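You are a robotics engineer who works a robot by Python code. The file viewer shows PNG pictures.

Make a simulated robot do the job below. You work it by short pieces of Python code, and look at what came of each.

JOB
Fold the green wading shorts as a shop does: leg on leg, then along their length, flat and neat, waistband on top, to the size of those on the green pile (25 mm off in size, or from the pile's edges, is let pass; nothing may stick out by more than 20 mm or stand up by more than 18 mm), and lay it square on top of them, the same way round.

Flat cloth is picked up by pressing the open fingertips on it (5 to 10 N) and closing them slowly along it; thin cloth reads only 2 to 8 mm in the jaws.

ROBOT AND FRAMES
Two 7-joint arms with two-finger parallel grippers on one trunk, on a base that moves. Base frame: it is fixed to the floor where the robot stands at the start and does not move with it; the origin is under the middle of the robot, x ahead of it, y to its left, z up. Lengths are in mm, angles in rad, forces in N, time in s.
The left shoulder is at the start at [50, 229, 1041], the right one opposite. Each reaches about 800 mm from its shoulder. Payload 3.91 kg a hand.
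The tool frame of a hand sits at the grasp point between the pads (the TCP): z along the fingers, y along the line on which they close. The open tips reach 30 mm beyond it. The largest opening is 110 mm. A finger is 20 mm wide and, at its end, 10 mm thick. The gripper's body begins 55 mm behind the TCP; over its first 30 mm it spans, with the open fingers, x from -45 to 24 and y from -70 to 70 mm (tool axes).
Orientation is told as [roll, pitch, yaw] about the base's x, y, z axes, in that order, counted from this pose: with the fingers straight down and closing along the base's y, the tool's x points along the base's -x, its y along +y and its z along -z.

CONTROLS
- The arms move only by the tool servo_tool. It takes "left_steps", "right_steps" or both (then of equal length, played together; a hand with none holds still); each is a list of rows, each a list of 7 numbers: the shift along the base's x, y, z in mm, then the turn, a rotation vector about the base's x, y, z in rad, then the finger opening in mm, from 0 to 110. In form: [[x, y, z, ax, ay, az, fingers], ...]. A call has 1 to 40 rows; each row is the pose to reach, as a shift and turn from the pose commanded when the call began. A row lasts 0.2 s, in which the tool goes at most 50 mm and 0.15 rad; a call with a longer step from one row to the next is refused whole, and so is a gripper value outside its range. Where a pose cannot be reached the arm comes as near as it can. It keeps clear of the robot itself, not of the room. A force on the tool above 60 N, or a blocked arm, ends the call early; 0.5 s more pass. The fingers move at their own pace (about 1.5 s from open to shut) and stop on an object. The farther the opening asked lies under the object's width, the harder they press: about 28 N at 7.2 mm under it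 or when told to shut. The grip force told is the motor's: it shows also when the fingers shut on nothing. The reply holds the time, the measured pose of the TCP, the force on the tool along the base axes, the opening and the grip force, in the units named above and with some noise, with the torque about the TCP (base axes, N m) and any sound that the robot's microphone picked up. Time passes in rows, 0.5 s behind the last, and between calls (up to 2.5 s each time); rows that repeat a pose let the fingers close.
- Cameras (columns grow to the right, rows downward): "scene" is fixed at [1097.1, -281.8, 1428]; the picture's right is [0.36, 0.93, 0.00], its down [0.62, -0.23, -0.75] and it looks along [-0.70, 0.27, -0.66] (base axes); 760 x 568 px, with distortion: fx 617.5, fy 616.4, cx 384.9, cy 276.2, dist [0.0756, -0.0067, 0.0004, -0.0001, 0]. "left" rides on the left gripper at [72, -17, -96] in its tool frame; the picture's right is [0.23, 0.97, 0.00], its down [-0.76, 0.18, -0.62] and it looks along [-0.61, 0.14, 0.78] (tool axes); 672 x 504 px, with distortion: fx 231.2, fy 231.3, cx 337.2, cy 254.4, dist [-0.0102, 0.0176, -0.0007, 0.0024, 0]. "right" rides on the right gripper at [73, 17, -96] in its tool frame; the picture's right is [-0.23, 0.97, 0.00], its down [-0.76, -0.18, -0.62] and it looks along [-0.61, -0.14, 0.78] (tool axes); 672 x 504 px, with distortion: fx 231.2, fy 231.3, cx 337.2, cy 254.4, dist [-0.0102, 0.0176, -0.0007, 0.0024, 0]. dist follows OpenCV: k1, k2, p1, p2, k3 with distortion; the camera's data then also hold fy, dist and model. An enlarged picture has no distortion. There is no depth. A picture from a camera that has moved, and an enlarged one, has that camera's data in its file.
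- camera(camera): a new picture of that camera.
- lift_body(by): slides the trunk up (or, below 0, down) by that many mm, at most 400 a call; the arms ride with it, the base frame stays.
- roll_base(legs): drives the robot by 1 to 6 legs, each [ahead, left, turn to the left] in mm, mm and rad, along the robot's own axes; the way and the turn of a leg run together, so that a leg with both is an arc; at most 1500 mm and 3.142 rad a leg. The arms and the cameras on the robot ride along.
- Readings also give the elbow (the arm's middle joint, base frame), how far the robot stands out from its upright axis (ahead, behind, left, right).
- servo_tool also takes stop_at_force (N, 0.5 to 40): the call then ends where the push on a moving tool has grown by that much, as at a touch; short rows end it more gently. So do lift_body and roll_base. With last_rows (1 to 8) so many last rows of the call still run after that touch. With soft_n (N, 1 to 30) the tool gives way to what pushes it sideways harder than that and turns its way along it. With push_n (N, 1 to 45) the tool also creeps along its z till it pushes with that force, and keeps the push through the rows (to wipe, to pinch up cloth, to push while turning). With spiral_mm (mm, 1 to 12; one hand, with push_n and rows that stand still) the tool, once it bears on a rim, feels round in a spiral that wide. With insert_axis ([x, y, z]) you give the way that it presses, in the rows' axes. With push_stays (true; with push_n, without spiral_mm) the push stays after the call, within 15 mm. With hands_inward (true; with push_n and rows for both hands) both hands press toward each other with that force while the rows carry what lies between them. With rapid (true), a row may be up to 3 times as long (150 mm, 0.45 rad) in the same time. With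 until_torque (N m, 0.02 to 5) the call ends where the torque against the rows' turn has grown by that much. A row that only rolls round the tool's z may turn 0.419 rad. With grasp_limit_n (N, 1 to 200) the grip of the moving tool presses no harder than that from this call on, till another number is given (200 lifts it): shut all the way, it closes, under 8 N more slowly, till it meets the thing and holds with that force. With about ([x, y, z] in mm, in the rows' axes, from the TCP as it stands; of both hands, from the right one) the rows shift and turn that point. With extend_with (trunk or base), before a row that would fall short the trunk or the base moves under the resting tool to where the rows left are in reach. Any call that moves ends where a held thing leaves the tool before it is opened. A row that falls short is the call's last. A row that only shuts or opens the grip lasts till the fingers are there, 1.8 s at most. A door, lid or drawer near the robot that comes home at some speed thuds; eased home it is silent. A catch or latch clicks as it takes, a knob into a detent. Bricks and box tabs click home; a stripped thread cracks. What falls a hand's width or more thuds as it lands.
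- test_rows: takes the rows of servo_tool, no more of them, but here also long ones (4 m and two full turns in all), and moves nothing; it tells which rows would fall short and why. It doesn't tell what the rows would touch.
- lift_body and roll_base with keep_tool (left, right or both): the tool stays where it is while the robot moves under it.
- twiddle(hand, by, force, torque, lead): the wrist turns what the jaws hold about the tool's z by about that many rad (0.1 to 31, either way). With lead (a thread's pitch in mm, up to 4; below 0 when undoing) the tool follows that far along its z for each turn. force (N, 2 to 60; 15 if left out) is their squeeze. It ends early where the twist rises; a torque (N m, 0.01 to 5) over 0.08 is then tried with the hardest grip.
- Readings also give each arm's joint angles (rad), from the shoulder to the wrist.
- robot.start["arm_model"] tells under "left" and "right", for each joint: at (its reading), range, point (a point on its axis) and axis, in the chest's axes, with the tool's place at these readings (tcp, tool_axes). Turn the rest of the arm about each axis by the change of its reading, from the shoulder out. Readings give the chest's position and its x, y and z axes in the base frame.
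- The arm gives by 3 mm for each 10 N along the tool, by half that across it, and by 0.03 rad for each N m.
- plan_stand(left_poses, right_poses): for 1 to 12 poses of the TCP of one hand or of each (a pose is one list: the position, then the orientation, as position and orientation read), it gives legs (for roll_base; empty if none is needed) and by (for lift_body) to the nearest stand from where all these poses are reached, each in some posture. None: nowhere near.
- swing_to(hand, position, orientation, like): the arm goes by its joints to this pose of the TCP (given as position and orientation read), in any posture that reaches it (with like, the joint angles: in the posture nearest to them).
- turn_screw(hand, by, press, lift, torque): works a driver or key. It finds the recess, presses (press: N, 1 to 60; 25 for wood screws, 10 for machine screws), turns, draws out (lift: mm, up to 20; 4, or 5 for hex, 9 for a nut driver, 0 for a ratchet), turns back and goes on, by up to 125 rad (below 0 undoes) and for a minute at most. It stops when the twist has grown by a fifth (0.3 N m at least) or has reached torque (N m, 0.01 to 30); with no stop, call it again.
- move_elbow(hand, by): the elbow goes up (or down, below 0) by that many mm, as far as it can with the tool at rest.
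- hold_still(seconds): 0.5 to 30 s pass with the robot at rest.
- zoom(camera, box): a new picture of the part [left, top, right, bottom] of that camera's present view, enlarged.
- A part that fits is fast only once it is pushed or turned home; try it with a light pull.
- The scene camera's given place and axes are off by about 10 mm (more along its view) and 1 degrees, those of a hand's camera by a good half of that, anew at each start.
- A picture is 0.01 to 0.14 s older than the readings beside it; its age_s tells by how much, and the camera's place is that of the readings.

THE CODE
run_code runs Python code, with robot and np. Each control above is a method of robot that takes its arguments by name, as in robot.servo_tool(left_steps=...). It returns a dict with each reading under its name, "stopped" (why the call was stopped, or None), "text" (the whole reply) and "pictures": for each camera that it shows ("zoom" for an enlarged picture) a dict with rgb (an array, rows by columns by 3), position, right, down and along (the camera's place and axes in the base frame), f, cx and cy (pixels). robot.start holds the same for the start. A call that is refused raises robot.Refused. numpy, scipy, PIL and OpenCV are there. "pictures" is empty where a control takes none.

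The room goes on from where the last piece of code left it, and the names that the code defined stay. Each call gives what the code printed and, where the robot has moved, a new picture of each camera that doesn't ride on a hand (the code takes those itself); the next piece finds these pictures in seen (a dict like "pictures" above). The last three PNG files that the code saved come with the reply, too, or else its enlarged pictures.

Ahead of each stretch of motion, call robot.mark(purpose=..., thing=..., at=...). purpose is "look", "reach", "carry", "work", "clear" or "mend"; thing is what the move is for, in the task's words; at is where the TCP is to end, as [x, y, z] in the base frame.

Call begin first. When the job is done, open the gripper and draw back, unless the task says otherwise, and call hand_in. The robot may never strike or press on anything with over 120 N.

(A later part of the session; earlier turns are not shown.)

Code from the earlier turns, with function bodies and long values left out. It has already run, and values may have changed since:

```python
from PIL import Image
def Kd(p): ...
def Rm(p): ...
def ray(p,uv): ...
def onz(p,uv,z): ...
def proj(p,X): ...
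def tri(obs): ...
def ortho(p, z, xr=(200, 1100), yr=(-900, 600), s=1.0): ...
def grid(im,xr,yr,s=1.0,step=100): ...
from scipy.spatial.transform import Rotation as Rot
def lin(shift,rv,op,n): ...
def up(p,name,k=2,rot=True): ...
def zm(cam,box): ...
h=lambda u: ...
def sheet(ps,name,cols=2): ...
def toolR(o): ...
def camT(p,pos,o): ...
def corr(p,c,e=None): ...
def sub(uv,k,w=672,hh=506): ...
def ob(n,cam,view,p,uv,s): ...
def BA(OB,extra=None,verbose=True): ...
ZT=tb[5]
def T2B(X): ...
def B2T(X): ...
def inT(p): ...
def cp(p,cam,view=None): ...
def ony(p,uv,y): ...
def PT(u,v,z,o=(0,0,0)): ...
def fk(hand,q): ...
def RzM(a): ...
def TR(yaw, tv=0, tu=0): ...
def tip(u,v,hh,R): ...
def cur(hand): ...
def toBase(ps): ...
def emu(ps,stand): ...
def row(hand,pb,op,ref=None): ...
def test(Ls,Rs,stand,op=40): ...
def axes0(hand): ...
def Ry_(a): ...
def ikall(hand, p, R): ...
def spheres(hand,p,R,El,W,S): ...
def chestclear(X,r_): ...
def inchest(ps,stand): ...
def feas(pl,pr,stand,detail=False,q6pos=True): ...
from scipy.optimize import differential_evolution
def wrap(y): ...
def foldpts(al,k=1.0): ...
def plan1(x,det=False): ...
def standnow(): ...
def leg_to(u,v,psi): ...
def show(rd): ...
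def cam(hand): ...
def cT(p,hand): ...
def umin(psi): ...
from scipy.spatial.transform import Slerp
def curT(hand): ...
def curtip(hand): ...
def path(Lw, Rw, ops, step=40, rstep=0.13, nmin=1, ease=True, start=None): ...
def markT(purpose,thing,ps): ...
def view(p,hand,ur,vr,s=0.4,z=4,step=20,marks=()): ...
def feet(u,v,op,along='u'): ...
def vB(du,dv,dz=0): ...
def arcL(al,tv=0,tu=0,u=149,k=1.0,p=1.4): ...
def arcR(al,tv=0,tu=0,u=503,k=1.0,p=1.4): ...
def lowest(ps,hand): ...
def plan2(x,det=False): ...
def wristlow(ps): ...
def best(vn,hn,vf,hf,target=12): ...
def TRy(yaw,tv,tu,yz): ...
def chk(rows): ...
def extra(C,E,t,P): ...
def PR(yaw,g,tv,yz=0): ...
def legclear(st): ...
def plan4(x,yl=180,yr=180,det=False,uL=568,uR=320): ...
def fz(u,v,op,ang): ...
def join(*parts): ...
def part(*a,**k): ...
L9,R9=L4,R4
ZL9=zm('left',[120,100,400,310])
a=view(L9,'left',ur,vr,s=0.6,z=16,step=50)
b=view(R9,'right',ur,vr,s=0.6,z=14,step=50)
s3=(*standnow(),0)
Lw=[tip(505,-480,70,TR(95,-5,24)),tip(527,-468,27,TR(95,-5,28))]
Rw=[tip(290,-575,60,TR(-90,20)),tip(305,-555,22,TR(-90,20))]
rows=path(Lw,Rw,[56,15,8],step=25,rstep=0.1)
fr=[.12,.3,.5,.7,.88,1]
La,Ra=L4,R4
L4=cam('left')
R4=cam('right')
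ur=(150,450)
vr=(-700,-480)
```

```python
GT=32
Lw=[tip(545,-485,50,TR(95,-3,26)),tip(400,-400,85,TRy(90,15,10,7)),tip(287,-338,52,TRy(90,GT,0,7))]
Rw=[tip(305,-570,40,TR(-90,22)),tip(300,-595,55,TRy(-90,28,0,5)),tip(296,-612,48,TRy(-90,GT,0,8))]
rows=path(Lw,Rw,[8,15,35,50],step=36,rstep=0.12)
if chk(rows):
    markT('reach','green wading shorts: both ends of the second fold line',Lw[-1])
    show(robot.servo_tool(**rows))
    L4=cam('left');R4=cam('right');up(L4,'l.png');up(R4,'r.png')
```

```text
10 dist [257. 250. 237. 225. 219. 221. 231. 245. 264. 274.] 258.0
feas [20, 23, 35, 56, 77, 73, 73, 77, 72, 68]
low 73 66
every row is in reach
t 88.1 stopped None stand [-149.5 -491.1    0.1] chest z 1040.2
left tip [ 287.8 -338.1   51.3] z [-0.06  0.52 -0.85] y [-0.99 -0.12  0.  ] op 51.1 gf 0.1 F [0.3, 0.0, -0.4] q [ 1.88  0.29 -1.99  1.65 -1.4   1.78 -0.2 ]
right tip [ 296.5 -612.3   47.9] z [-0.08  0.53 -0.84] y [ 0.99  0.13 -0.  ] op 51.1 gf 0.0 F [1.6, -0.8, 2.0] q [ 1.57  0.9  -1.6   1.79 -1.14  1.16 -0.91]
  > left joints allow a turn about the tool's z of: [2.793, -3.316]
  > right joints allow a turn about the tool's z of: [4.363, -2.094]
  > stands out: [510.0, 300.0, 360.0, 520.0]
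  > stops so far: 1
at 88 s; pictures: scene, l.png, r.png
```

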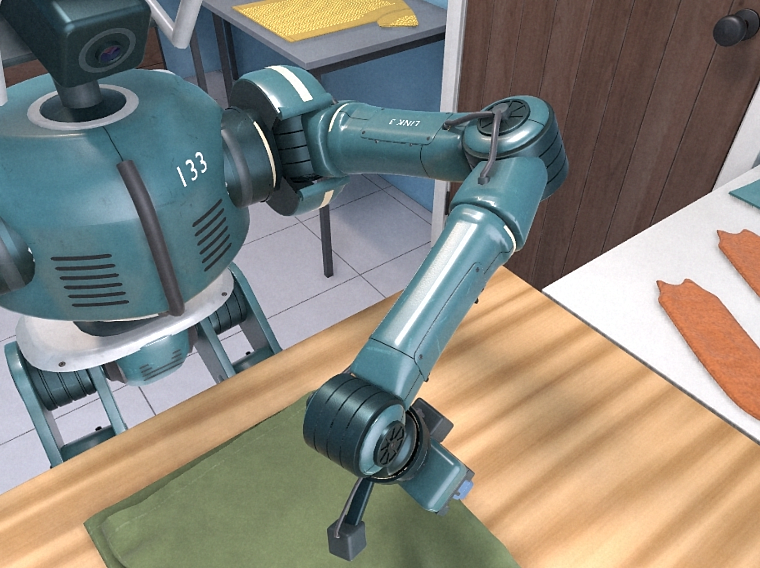

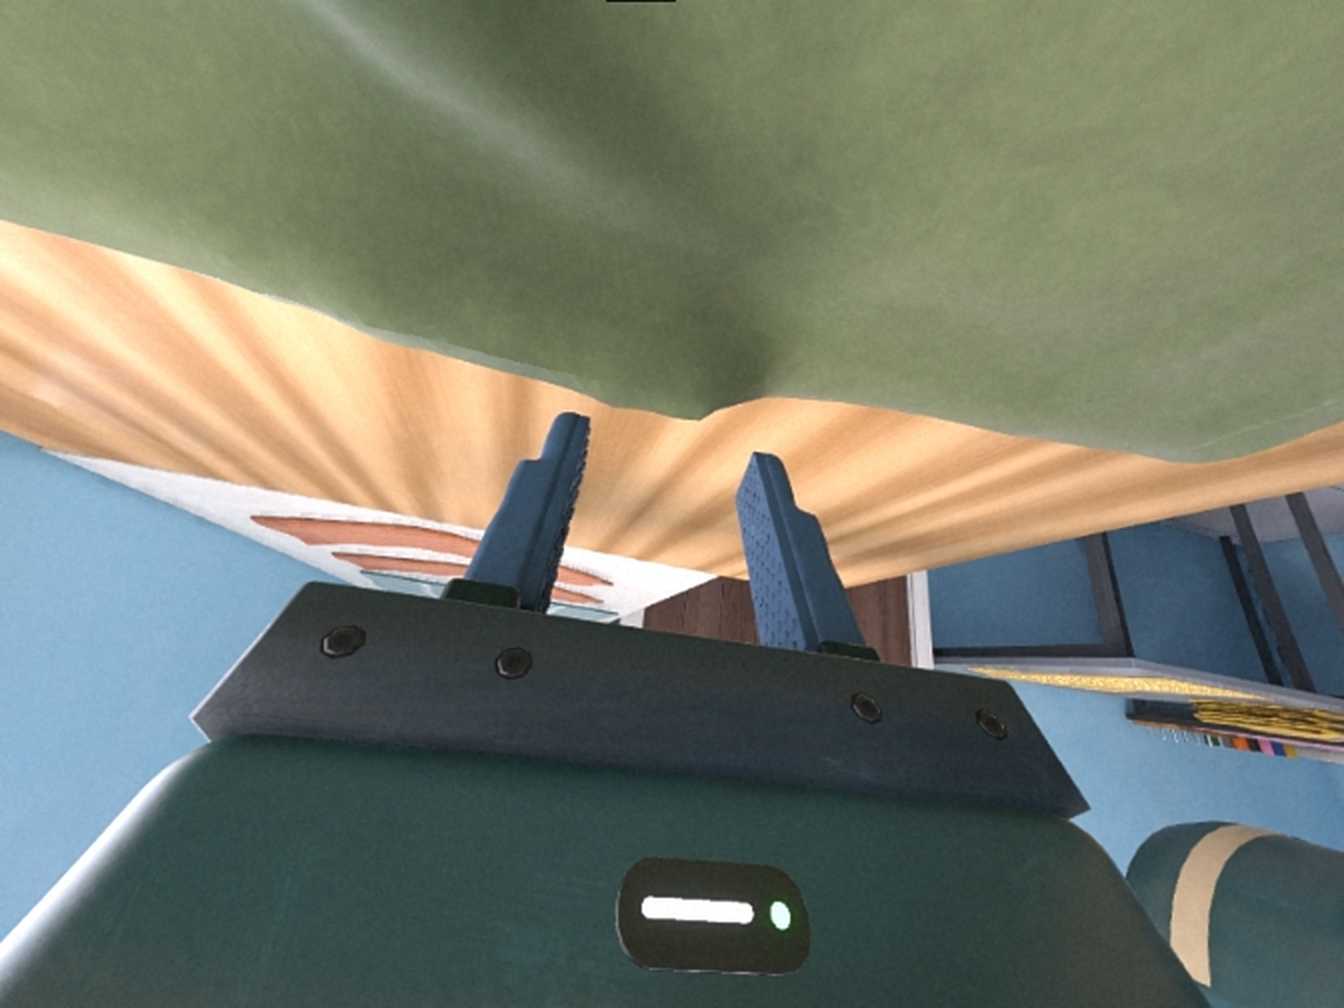

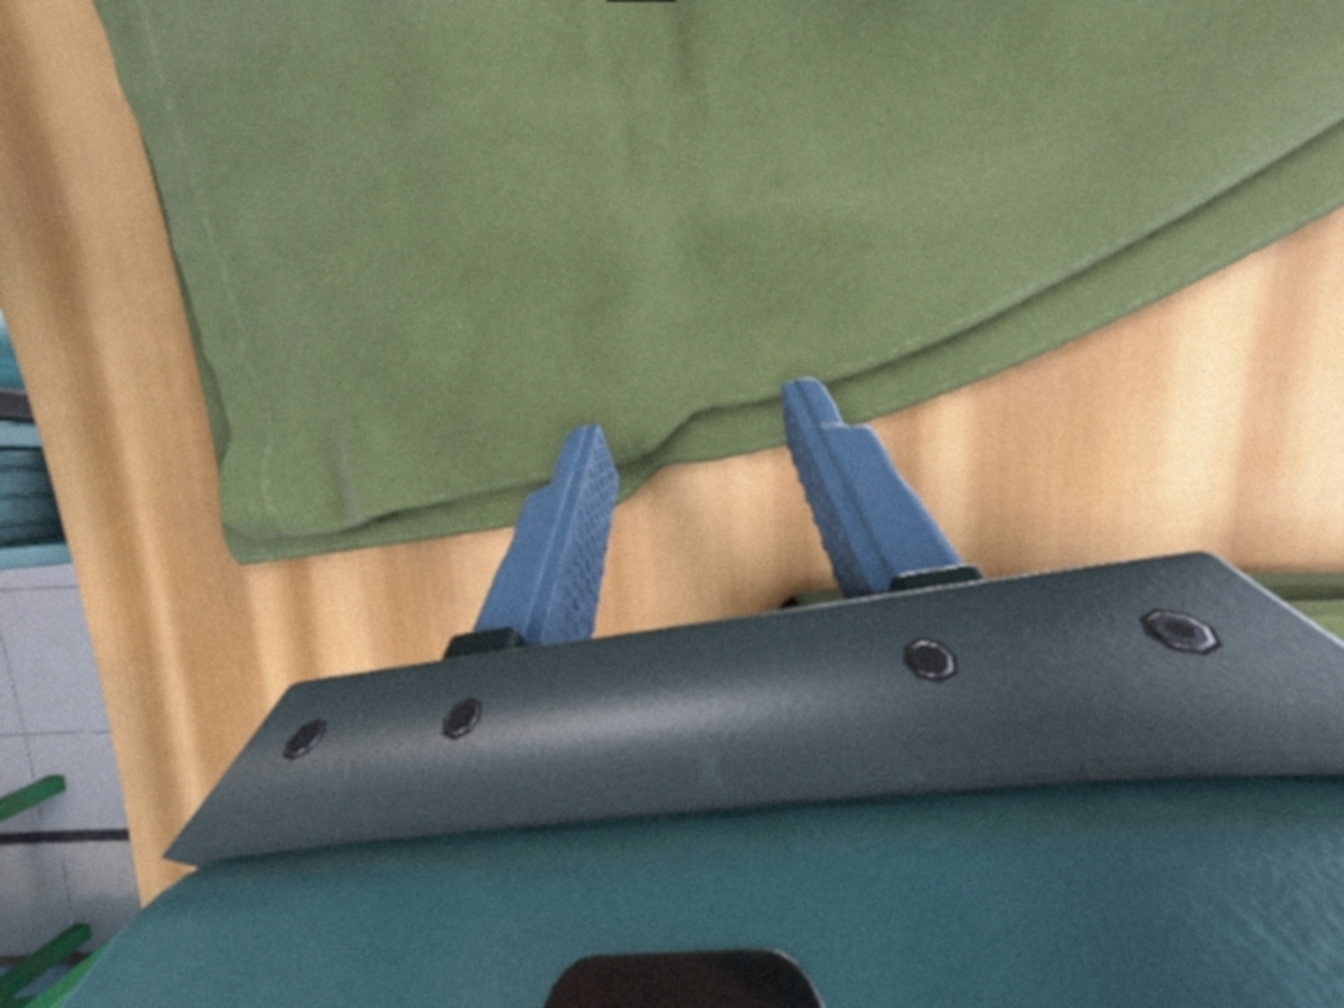

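```python
L10,R10=L4,R4
ZR10=zm('right',[270,160,450,295]);ZL10=zm('left',[250,150,430,285])
def corners(u,v,op,ang):
    # contact lines of the low corners, centre (u,v)
    out=[]
    for sg in(1,-1):
        q=np.array([[sg*op/2,0],[sg*(op/2+10),0],[sg*(op/2+10),1],[sg*op/2,1]])
        out.append(q@RzM(np.radians(ang))[:2,:2].T+[u,v])
    return out
a=view(ZR10,'right',(230,370),(-670,-560),s=0.2,z=11,step=10,marks=corners(297,-619,50,10))
b=view(ZL10,'left',(220,360),(-400,-290),s=0.2,z=24,step=10,marks=corners(287,-350,50,8))
Image.fromarray(np.hstack([a,b])).save('a.png')
Image.fromarray(view(R10,'right',(60,600),(-700,-300),s=0.6,z=13,step=50)).save('b.png')
```

```text
at 88 s; pictures: a.png, b.png
```

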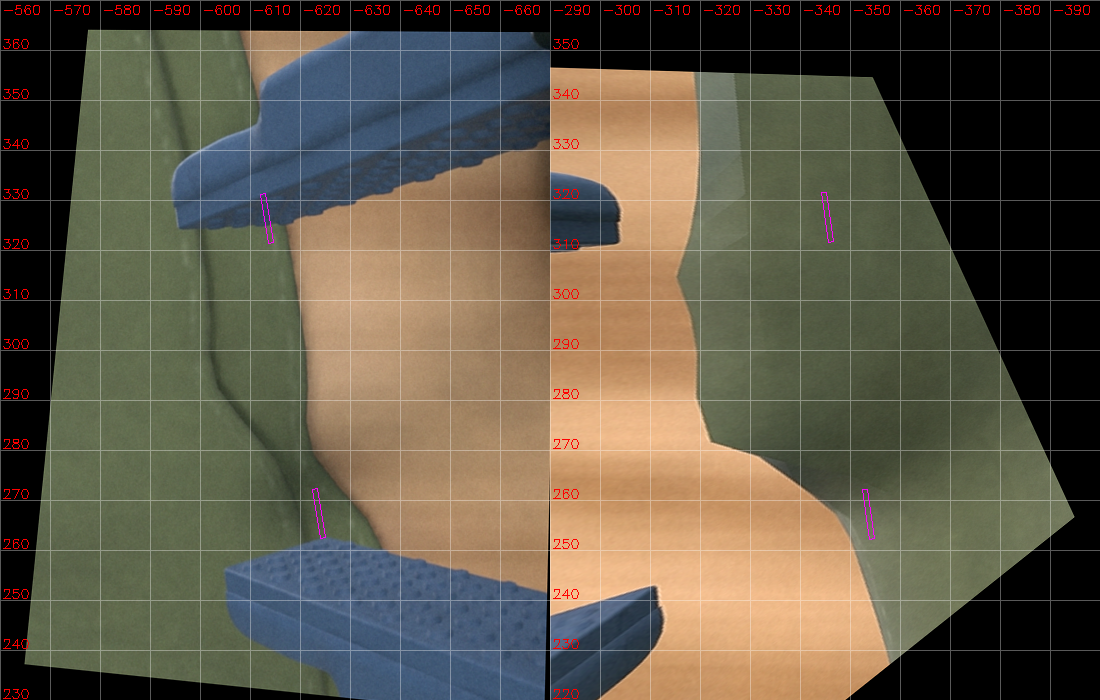

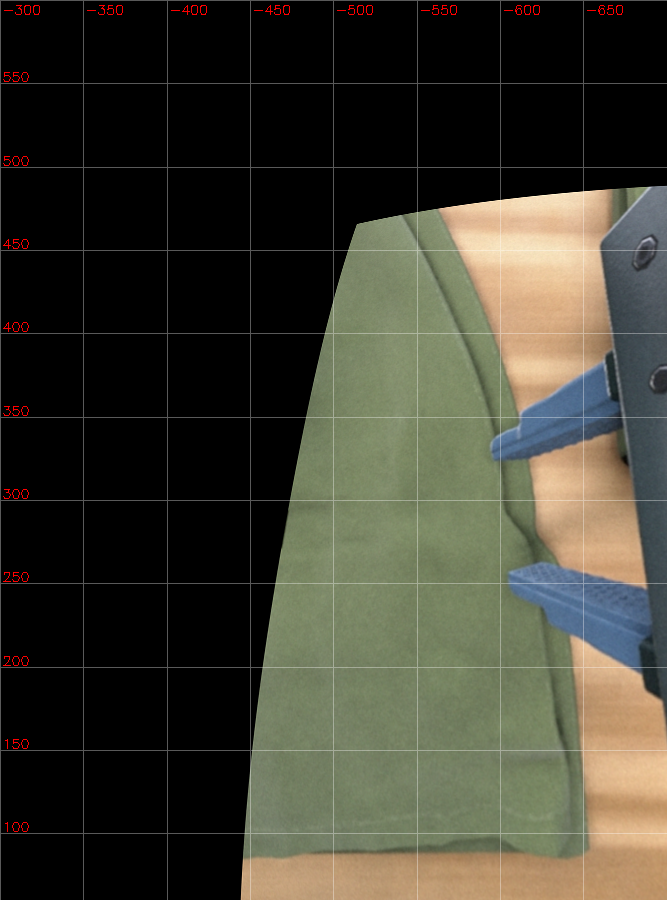

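```python
def contact(u,v,hh,yaw,ang):
    d=RzM(np.radians(ang))@np.array([0,7.0,0]); return tip(u+d[0],v+d[1],hh,TRy(yaw,GT,0,ang))
Lg=contact(284.5,-350.5,20,90,11);Rg=contact(294,-619.5,20,-90,15)
rows=path([Lg],[Rg],50,step=14,rstep=0.06)
if chk(rows):
    markT('reach','green wading shorts: both ends of the second fold line',Lg)
    show(robot.servo_tool(**rows))
    show(robot.servo_tool(left_steps=[[0,0,0,0,0,0,50]]*6,right_steps=[[0,0,0,0,0,0,50]]*6,push_n=7.5))
    ZR=zm('right',[270,160,450,295]);ZL=zm('left',[250,150,430,285]);up(ZL,'l.png');up(ZR,'r.png')
```

```text
4 dist [273. 272. 270. 269.] 274.0
feas [69, 70, 72, 72]
low 57 38
every row is in reach
t 89.7 stopped None stand [-149.5 -491.1    0.1] chest z 1040.2
left tip [ 283.5 -343.8   19.9] z [-0.1   0.52 -0.85] y [-0.98 -0.19  0.  ] op 49.2 gf 0.1 F [0.3, 0.0, 0.0] q [ 1.82  0.26 -2.01  1.61 -1.4   1.75 -0.12]
right tip [ 292.2 -613.2   19.6] z [-0.13  0.51 -0.85] y [0.96 0.26 0.01] op 48.0 gf 0.3 F [1.8, -0.4, 1.9] q [ 1.51  0.87 -1.61  1.75 -1.15  1.18 -1.06]
  > left joints allow a turn about the tool's z of: [2.793, -3.316]
  > right joints allow a turn about the tool's z of: [4.538, -1.92]
  > stands out: [520.0, 300.0, 360.0, 520.0]
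  > stops so far: 1
t 91.8 stopped None stand [-149.5 -491.1    0.1] chest z 1040.2
left tip [ 283.2 -341.    15.3] z [-0.09  0.52 -0.85] y [-0.98 -0.19 -0.01] op 49.2 gf 0.0 F [1.3, -2.9, 6.5] q [ 1.81  0.27 -2.02  1.62 -1.42  1.74 -0.12]
right tip [ 291.1 -610.4   17.2] z [-0.13  0.51 -0.85] y [0.96 0.26 0.01] op 48.2 gf 0.8 F [1.7, -1.0, 6.0] q [ 1.5   0.86 -1.61  1.75 -1.16  1.18 -1.06]
  > left joints allow a turn about the tool's z of: [2.793, -3.316]
  > right joints allow a turn about the tool's z of: [4.538, -1.92]
  > stands out: [520.0, 300.0, 360.0, 520.0]
  > stops so far: 1
at 92 s; pictures: scene, l.png, r.png
```

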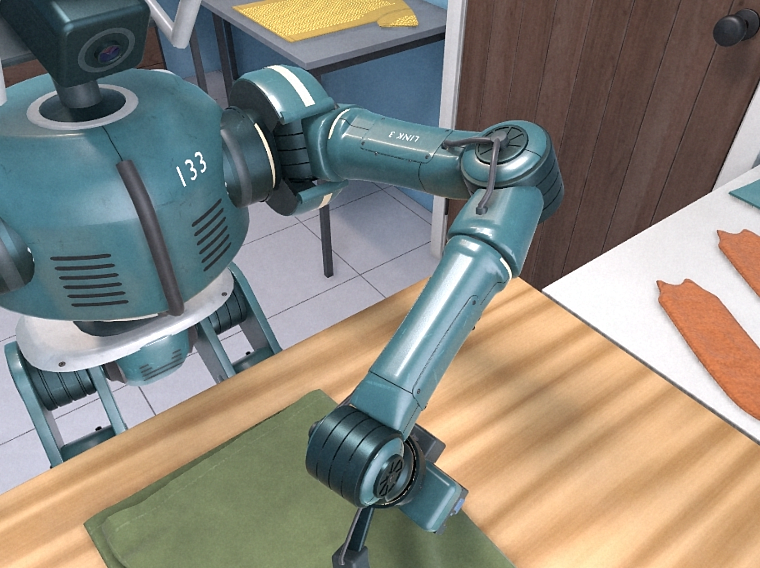

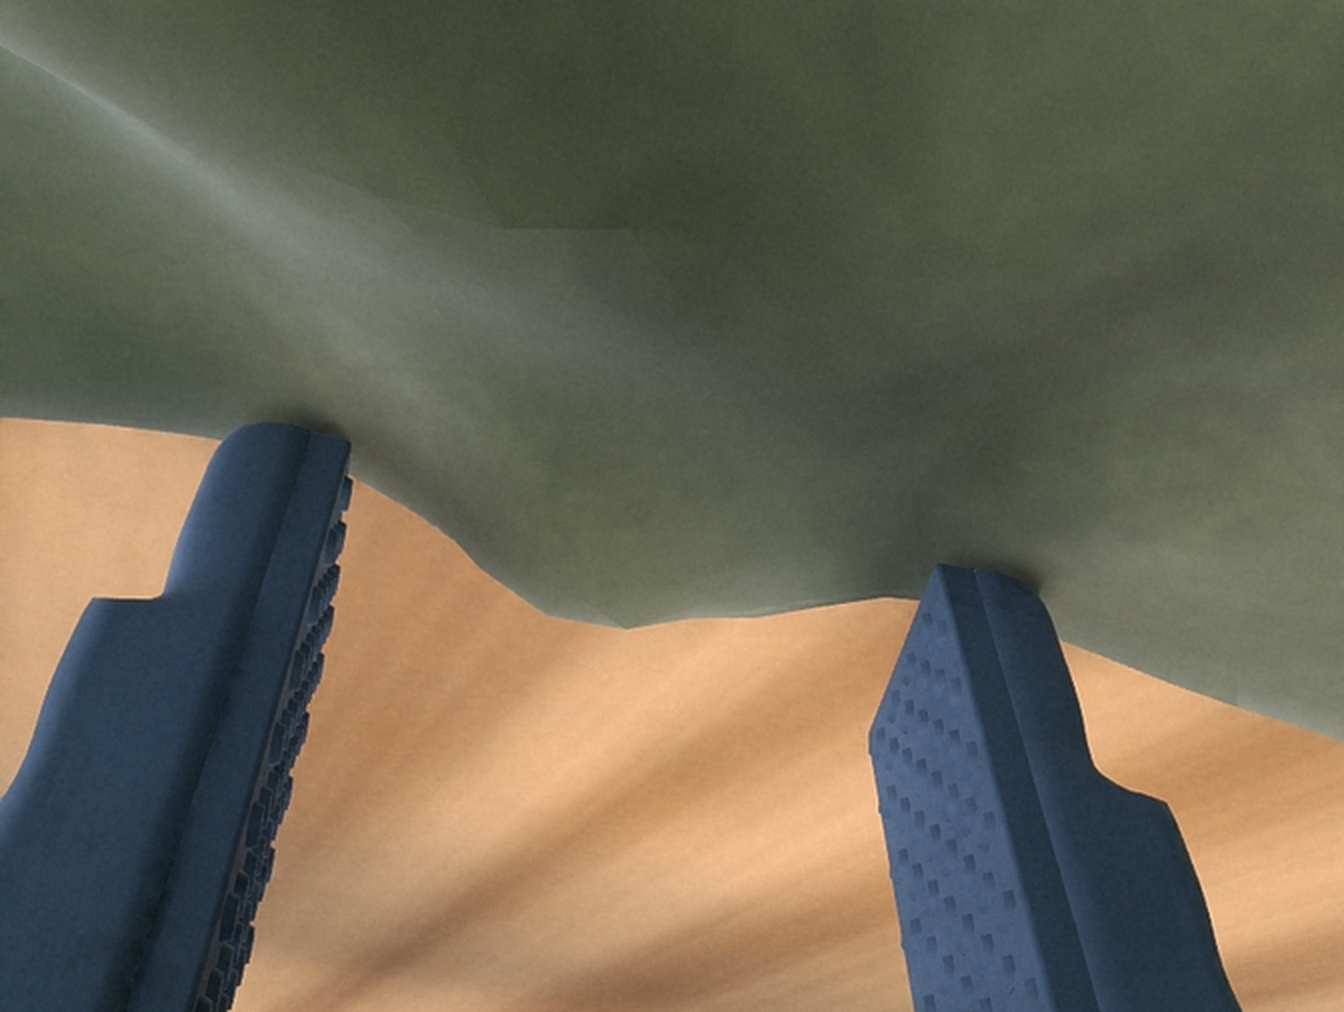

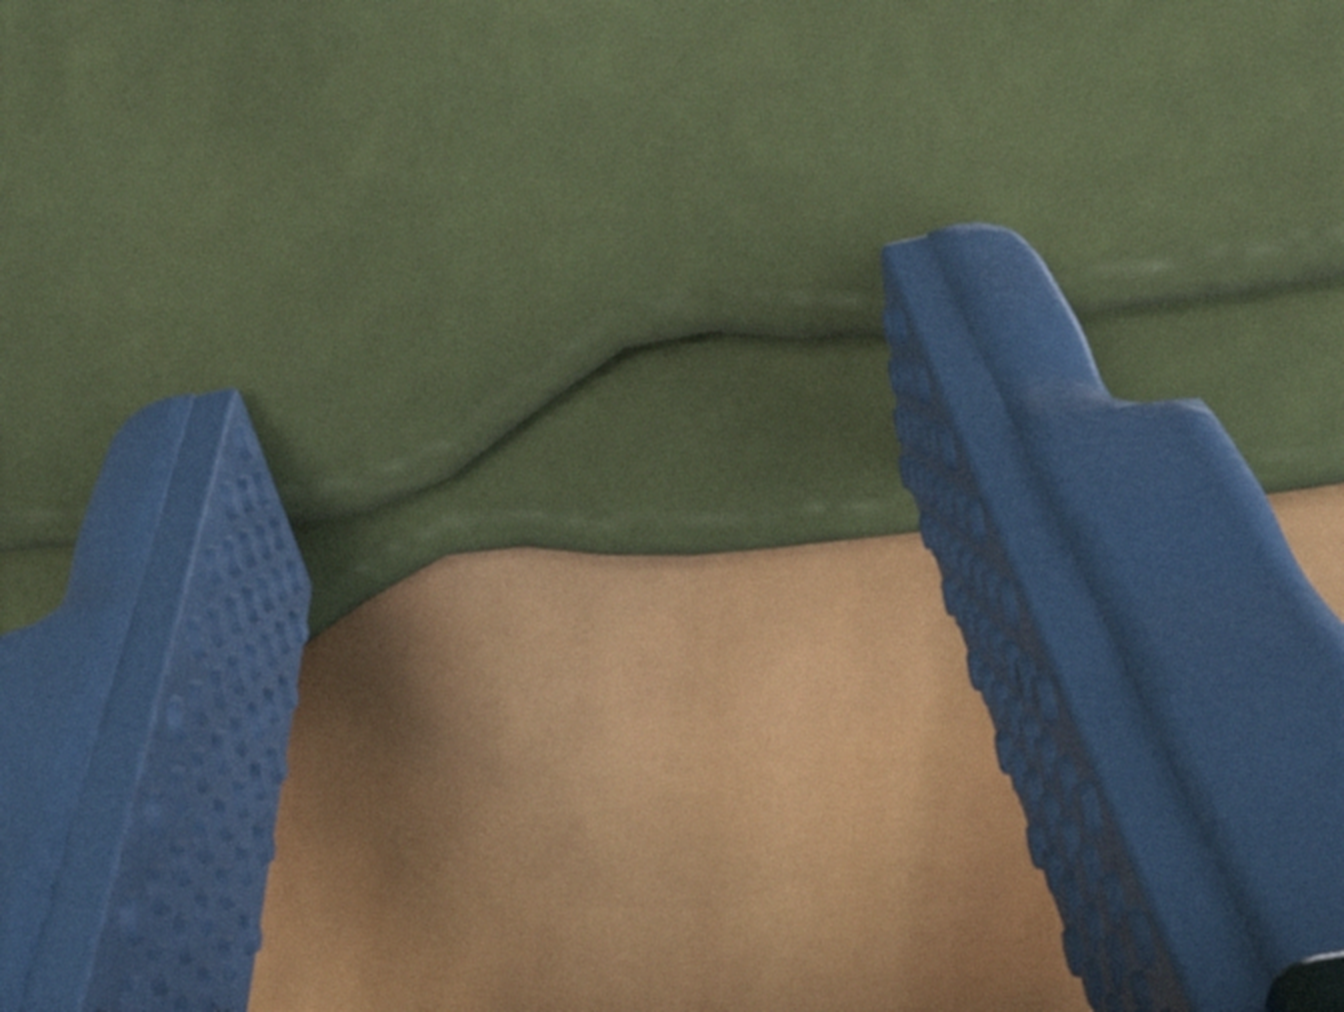

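```python
ops=list(np.linspace(50,0,9)[1:])+[0,0]
robot.mark(purpose='work',thing='green wading shorts: pinch both ends of the second fold line',at=[float(x) for x in cur('left')[0]])
show(robot.servo_tool(left_steps=[[0,0,0,0,0,0,float(o)] for o in ops],right_steps=[[0,0,0,0,0,0,float(o)] for o in ops],push_n=7.5))
ZR=zm('right',[270,160,450,295]);ZL=zm('left',[250,150,430,285]);L4=cam('left');R4=cam('right');sheet([ZL,ZR,L4,R4],'a.png')
```

```text
t 94.7 stopped None stand [-149.5 -491.1    0.1] chest z 1040.2
left tip [ 282.7 -338.2   14.2] z [-0.1   0.52 -0.85] y [-0.98 -0.19 -0.01] op 8.4 gf 22.7 F [1.8, -0.6, 8.3] q [ 1.81  0.28 -2.02  1.63 -1.42  1.74 -0.12]
right tip [ 291.6 -609.1   16.8] z [-0.13  0.52 -0.85] y [0.97 0.26 0.01] op 3.1 gf 27.8 F [2.2, -0.2, 7.3] q [ 1.5   0.86 -1.61  1.75 -1.15  1.17 -1.07]
  > left joints allow a turn about the tool's z of: [2.793, -3.316]
  > right joints allow a turn about the tool's z of: [4.538, -1.92]
  > stands out: [520.0, 300.0, 360.0, 510.0]
  > stops so far: 1
at 95 s; pictures: scene, a.png
```

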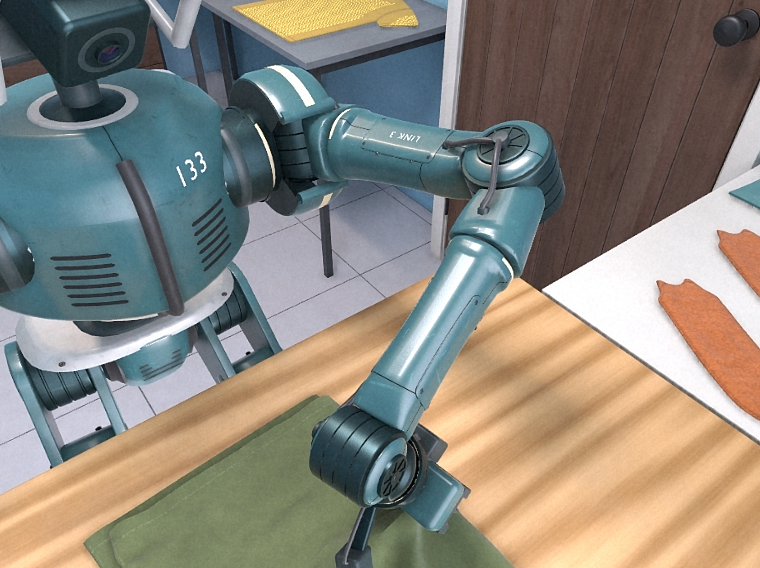

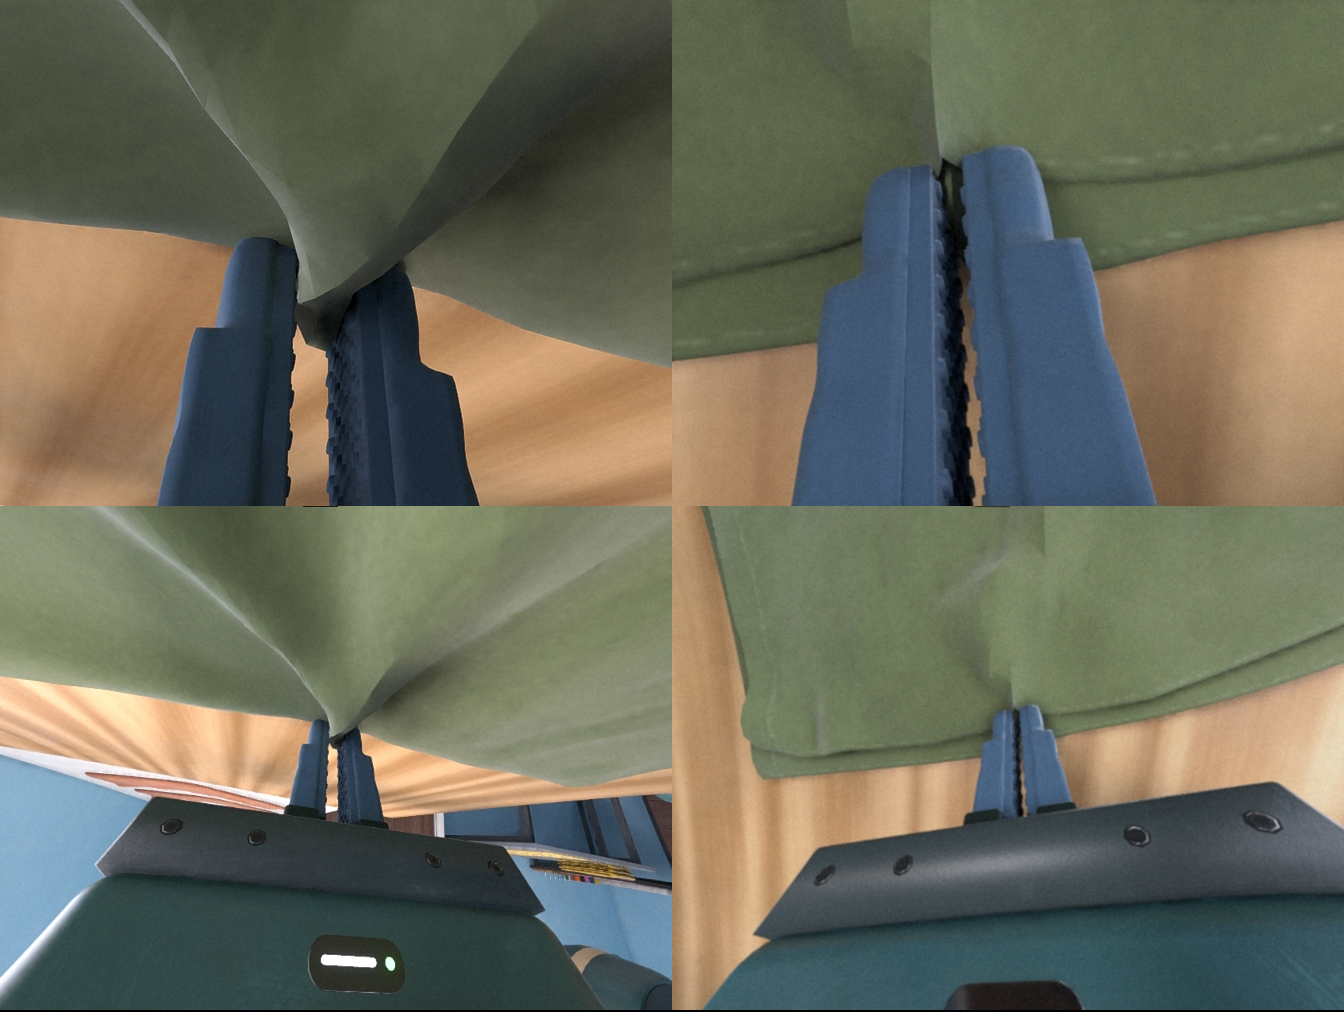

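```python
def PRl(g,tv,yz): return PR(0,g,tv,yz)
def PRr(g,tv,yz): return PR(180,g,tv,yz)
def plan5(x,det=False):
    psi,vc,dz,gL0,gL1,gR,tl0,tr0,tl1,tr1,yl,yr_=x;st=(umin(psi),vc,psi,dz);out=[]
    for f in(-0.1,0,.33,.66,1):
        v=-945+262*max(f,0);hh=315-268*f;uL=596-10*max(f,0);f=max(f,0)
        Lp=tip(uL,v,hh,PRl(gL0+(gL1-gL0)*f,tl0+(tl1-tl0)*f,yl));Rp=tip(uL-271,v-19,hh,PRr(gR,tr0+(tr1-tr0)*f,yr_))
        out.append(feas(Lp,Rp,st))
        if det: print(feas(Lp,Rp,st,True))
    if det: print('leg',legclear(st),lowest(Lp,'left'),lowest(Rp,'right'))
    return min(min(out),legclear(st)-25,lowest(Lp,'left')+5,lowest(Rp,'right')+5)
for gm in(34,42):
    so=differential_evolution(lambda y:-min(plan5(y),22)+0.1*(y[8]+y[9])+0.05*(abs(y[6])+abs(y[7])),[(-40,10),(-900,-600),(0,240),(28,gm+4),(28,gm),(28,gm),(-35,35),(-35,35),(-50,20),(-50,20),(-5,13),(0,17)],maxiter=70,popsize=8,seed=1,polish=False)
    print(gm,so.x.round(0),so.fun);plan5(so.x,det=True)
```

```text
34 [ -21. -777.  125.   38.   31.   34.  -35.    2.  -49.    8.    7.   16.] -24.32369819895492
(23, {'L': 23, 'R': 106, 'gap': 98, 'DL': 587, 'DR': 451, 'qL': array([ 1.9 ,  0.17, -1.97,  0.69, -1.46,  0.8 , -1.83]), 'qR': array([ 1.86,  0.44, -1.47,  1.61, -1.59,  1.27,  0.6 ])})
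(27, {'L': 27, 'R': 108, 'gap': 98, 'DL': 583, 'DR': 443, 'qL': array([ 1.86,  0.19, -1.98,  0.74, -1.51,  0.76, -1.77]), 'qR': array([ 1.81,  0.45, -1.49,  1.65, -1.64,  1.23,  0.62])})
(74, {'L': 74, 'R': 90, 'gap': 102, 'DL': 536, 'DR': 433, 'qL': array([ 1.87,  0.49, -2.18,  1.14, -1.6 ,  0.44, -1.59]), 'qR': array([ 1.68,  0.27, -1.58,  1.7 , -1.86,  1.13,  0.89])})
(62, {'L': 87, 'R': 62, 'gap': 106, 'DL': 523, 'DR': 456, 'qL': array([ 1.04,  0.73, -0.98,  1.22, -2.04,  0.7 , -2.04]), 'qR': array([ 1.52,  0.04, -1.68,  1.59, -2.09,  1.05,  1.08])})
(23, {'L': 62, 'R': 23, 'gap': 30, 'DL': 548, 'DR': 508, 'qL': array([ 1.47, -0.04,  2.17,  1.05,  2.46,  1.13,  2.31]), 'qR': array([ 1.31, -0.22, -1.77,  1.31, -2.26,  0.95,  1.17])})
leg 48.80310361516496 31.380268266423855 75.79368486671888
42 [ -21. -747.  133.   46.   37.   41.  -35.    0.  -50.   -8.    1.   17.] -26.062522316025575
(24, {'L': 24, 'R': 122, 'gap': 95, 'DL': 586, 'DR': 422, 'qL': array([ 1.84,  0.12, -1.92,  0.7 , -1.66,  0.73, -1.74]), 'qR': array([ 1.75,  0.57, -1.39,  1.75, -1.75,  1.21,  0.59])})
(27, {'L': 27, 'R': 123, 'gap': 95, 'DL': 583, 'DR': 415, 'qL': array([ 1.81,  0.14, -1.93,  0.74, -1.72,  0.69, -1.68]), 'qR': array([ 1.69,  0.58, -1.4 ,  1.78, -1.81,  1.18,  0.62])})
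(73, {'L': 73, 'R': 101, 'gap': 99, 'DL': 537, 'DR': 402, 'qL': array([ 1.8 ,  0.44, -2.13,  1.13, -1.9 ,  0.41, -1.38]), 'qR': array([ 1.55,  0.37, -1.51,  1.84, -2.14,  1.18,  0.9 ])})
(68, {'L': 85, 'R': 68, 'gap': 104, 'DL': 525, 'DR': 429, 'qL': array([ 1.01,  0.66, -0.97,  1.21, -2.16,  0.63, -2.02]), 'qR': array([ 1.48,  0.09, -1.72,  1.72, -2.38,  1.15,  1.15])})
(22, {'L': 59, 'R': 22, 'gap': 43, 'DL': 551, 'DR': 493, 'qL': array([ 1.45, -0.08,  2.21,  1.03,  2.54,  1.09,  2.21]), 'qR': array([ 1.25, -0.22, -1.81,  1.4 , -2.6 ,  1.16,  1.21])})
leg 58.55612642893817 26.202665670749184 64.44103260502311
at 95 s; pictures: none, as the robot has not moved
```

```python
robot.mark(purpose='work',thing='green wading shorts: fold along their length',at=[float(x) for x in cur('left')[0]+[0,0,125]])
show(robot.lift_body(by=125))
L4=cam('left');R4=cam('right');up(L4,'l.png');up(R4,'r.png')
```

```text
t 96.8 stopped None stand [-149.5 -491.1    0.1] chest z 1163.8
left tip [ 281.8 -338.7  135. ] z [-0.1   0.51 -0.85] y [-0.98 -0.19  0.  ] op 3.6 gf 27.7 F [0.9, -1.2, -1.4] q [ 1.81  0.28 -2.02  1.63 -1.42  1.73 -0.12]
right tip [ 291.3 -608.8  137.6] z [-0.14  0.51 -0.85] y [0.96 0.26 0.  ] op 3.1 gf 28.2 F [1.2, 0.5, 1.0] q [ 1.5   0.86 -1.62  1.75 -1.15  1.17 -1.07]
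  > stands out: [520.0, 300.0, 360.0, 510.0]
  > stops so far: 1
at 97 s; pictures: scene, l.png, r.png
```

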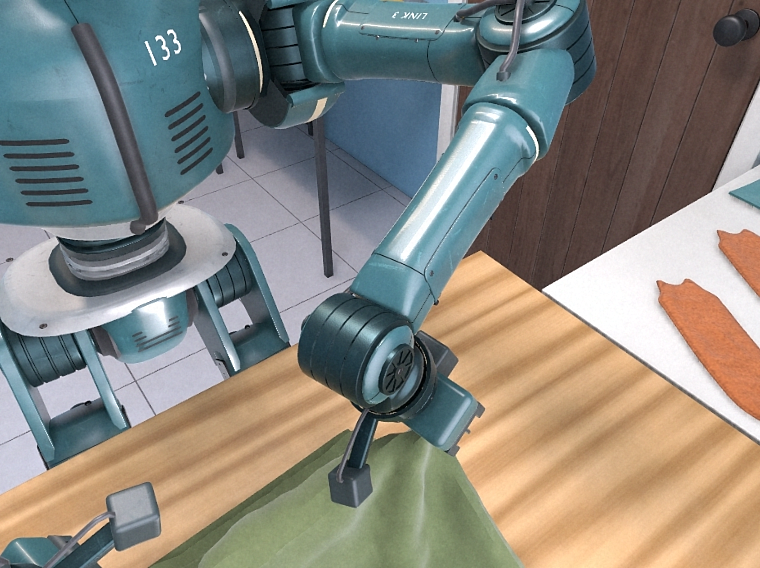

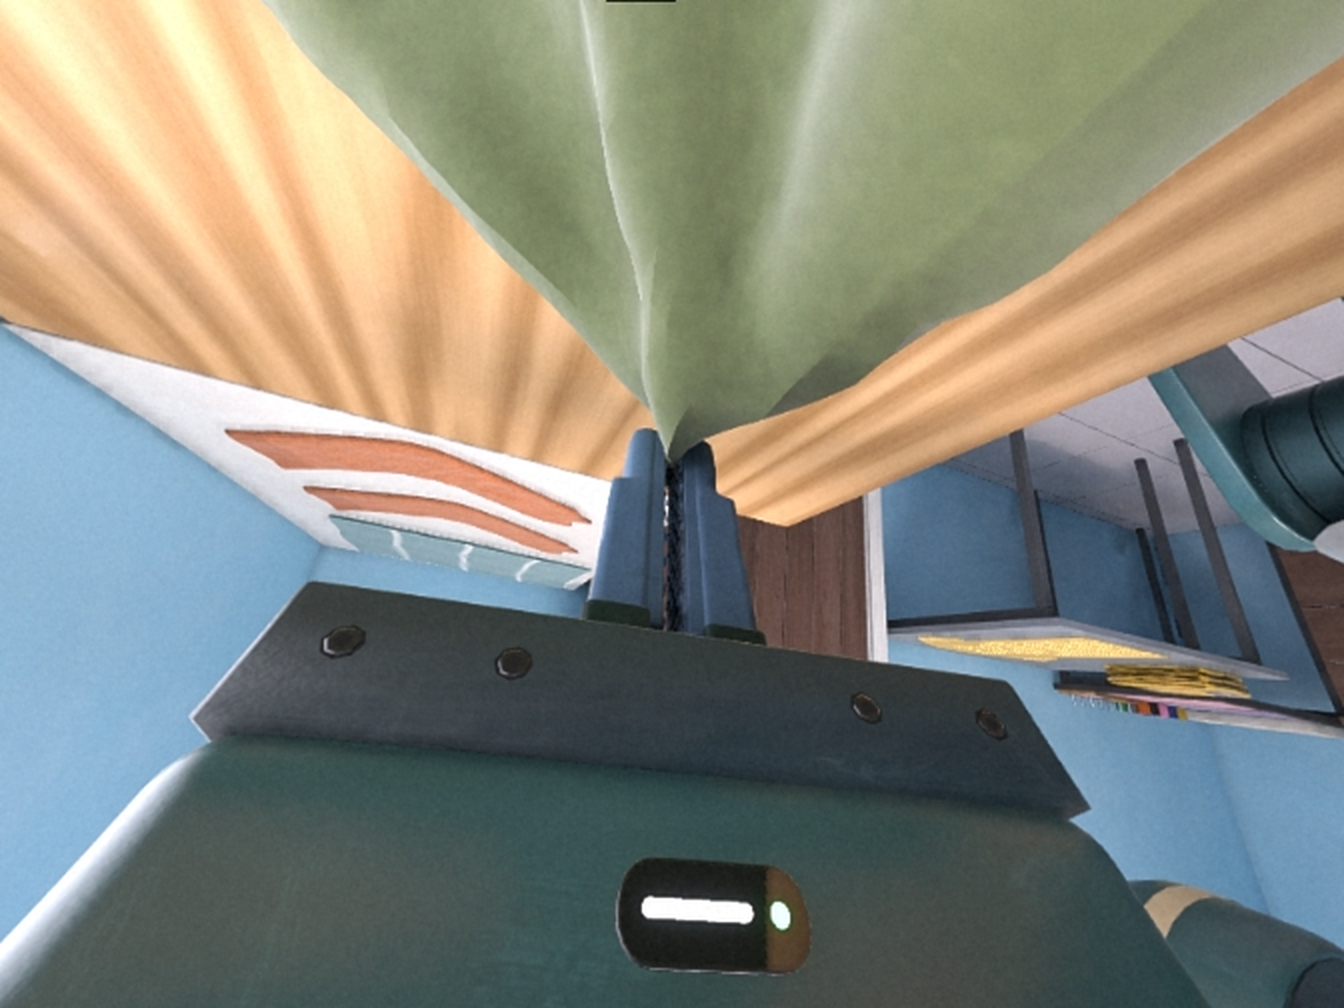

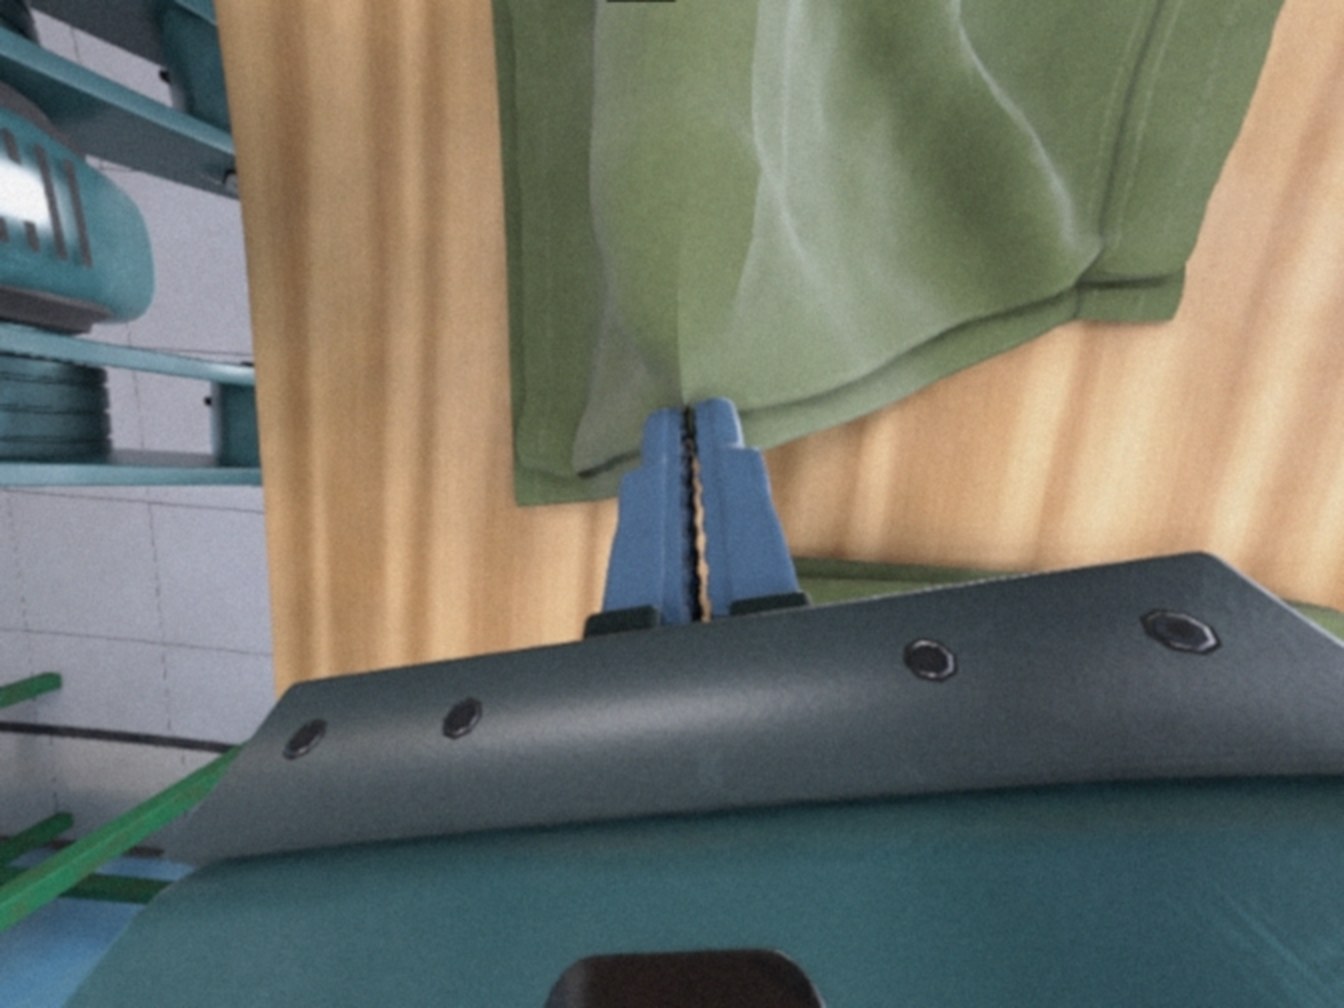

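```python
def gp(ps): return ps[0]+22*ps[1][:,2]-[0,0,ZT]
def gpose(X,R): return (np.array(X,float)+[0,0,ZT]-22*R[:,2],R)
GL,GR=gp(curT('left')),gp(curT('right'));DG=np.linalg.norm(GL-GR);print(GL,GR,DG)
s4=(umin(21)-3,-765,-21,123)
def pair(uL,vL,hh,ang,RL,RR,dh=2.5):
    # ang: direction from right grip to left grip, deg from +u
    d=np.array([np.cos(np.radians(ang)),np.sin(np.radians(ang)),0])*DG
    return gpose([uL,vL,hh],RL),gpose(np.array([uL,vL,hh+dh])-d,RR)
Lh,Rh=pair(590,-935,345,5.5,PRl(38,-33,7),PRr(34,0,14))
print(feas(Lh,Rh,s4,True))
def restand(ps,a,b):
    Ra=RzM(np.radians(a[2]));Rb=RzM(np.radians(b[2]))
    return Rb@(Ra.T@(ps[0]-[a[0],a[1],0]))+[b[0],b[1],0],Rb@Ra.T@ps[1]
sn=standnow();Lh0,Rh0=restand(Lh,s4,sn),restand(Rh,s4,sn)
print(gp(Lh0),gp(Rh0))
c0=(GL+GR)/2;a0=np.degrees(np.arctan2(*(GL-GR)[[1,0]]))
c1=(gp(Lh0)+gp(Rh0))/2;a1=np.degrees(np.arctan2(*(gp(Lh0)-gp(Rh0))[[1,0]]));print(a0,a1)
sL=Slerp([0,1],Rot.from_matrix([curT('left')[1],Lh0[1]]));sR=Slerp([0,1],Rot.from_matrix([curT('right')[1],Rh0[1]]))
Lw=[];Rw=[]
for f,hh in[(0,220),(0.0,285),(0.06,322),(.2,340),(.4,345),(.6,345),(.8,345),(.93,345),(1,345)]:
    c=c0+(c1-c0)*f;a=np.radians(a0+(a1-a0)*f);d=np.array([np.cos(a),np.sin(a),0])*DG/2
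    Lw.append(gpose([*(c+d)[:2],hh],sL(f).as_matrix()));Rw.append(gpose([*(c-d)[:2],hh+2.5],sR(f).as_matrix()))
rows=path(Lw,Rw,0,step=23,rstep=0.075)
print(np.round([np.linalg.norm(gp(a)-gp(b)) for a,b in zip(path.poses['left'],path.poses['right'])],1))
ok=chk(rows)
```

```text
[ 282.6329 -342.7956  141.8308] [ 292.3556 -612.8618  144.3353] 270.25279501630973
(16, {'L': 16, 'R': 105, 'gap': 98, 'DL': 594, 'DR': 452, 'qL': array([ 1.59,  0.08, -0.91,  0.61, -2.38,  1.13, -2.02]), 'qR': array([ 1.86,  0.42, -1.46,  1.61, -1.64,  1.29,  0.63])})
[ 633.8671 -370.6779  345.    ] [ 392.2817 -491.8103  347.5   ]
92.06181289634566 26.629468040989664
[270.3 270.3 270.3 270.3 270.3 270.3 270.3 270.2 270.3 270.2 270.3 270.1 269.9 269.9 270.2 270.4 270.3 270.1 270.3 270.4 270.2 270.1 270.3 270.3
 270.2 270.3 270.3]
27 dist [270. 270. 270. 270. 270. 270. 270. 270. 270. 270. 270. 270. 270. 270. 270. 270. 270. 270. 270. 270. 270. 270. 271. 271. 271. 271. 271.] 270.0
feas [75, 70, 67, 69, 69, 61, 55, 56, 56, 55, 60, 66, 66, 73, 73, 79, 84, 82, 76, 70, 63, 55, 47, 39, 30, 21, 16]
low 184 167
every row is in reach
at 97 s; pictures: scene
```

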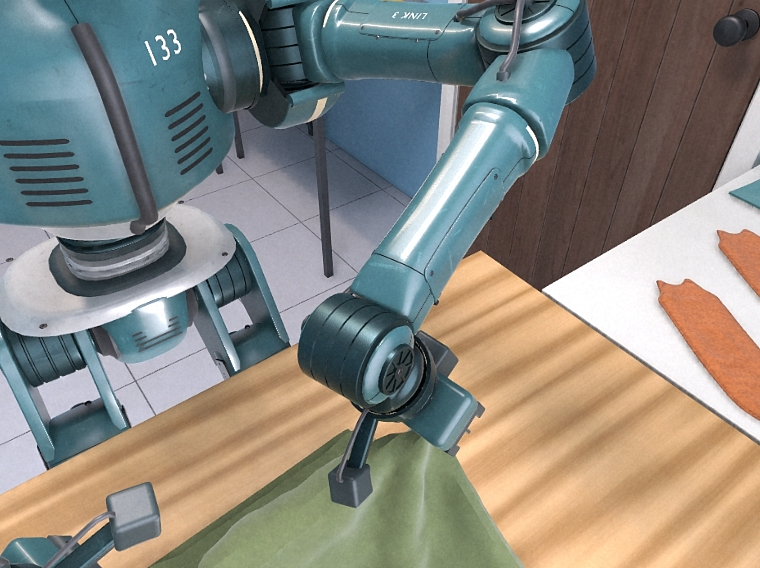

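```python
LwA,RwA=Lw,Rw
rows=path(LwA[:3],RwA[:3],0,step=22,rstep=0.075)
if chk(rows):
    markT('work','green wading shorts: fold along their length',LwA[2])
    show(robot.servo_tool(**rows))
    L4=cam('left');R4=cam('right');up(L4,'l.png');up(R4,'r.png')
```

```text
10 dist [270. 270. 270. 270. 270. 270. 270. 270. 270. 270.] 270.0
feas [75, 70, 66, 68, 71, 64, 57, 56, 56, 56]
low 183 166
every row is in reach
t 99.4 stopped None stand [-149.5 -491.1    0.1] chest z 1165.7
left tip [ 306.  -335.3  315.8] z [-0.04  0.51 -0.86] y [-0.99 -0.12 -0.03] op 3.6 gf 28.1 F [0.7, -1.4, -1.7] q [ 2.26  0.24 -2.1   1.51 -1.11  1.82 -0.44]
right tip [ 295.9 -605.8  317.9] z [-0.1   0.52 -0.85] y [0.98 0.19 0.  ] op 3.1 gf 27.8 F [1.3, 1.0, 0.9] q [ 1.8   0.82 -1.47  1.68 -0.96  1.45 -0.84]
  > left joints allow a turn about the tool's z of: [2.618, -3.665]
  > right joints allow a turn about the tool's z of: [4.363, -2.269]
  > stands out: [520.0, 300.0, 350.0, 510.0]
  > stops so far: 1
at 100 s; pictures: scene, l.png, r.png
```

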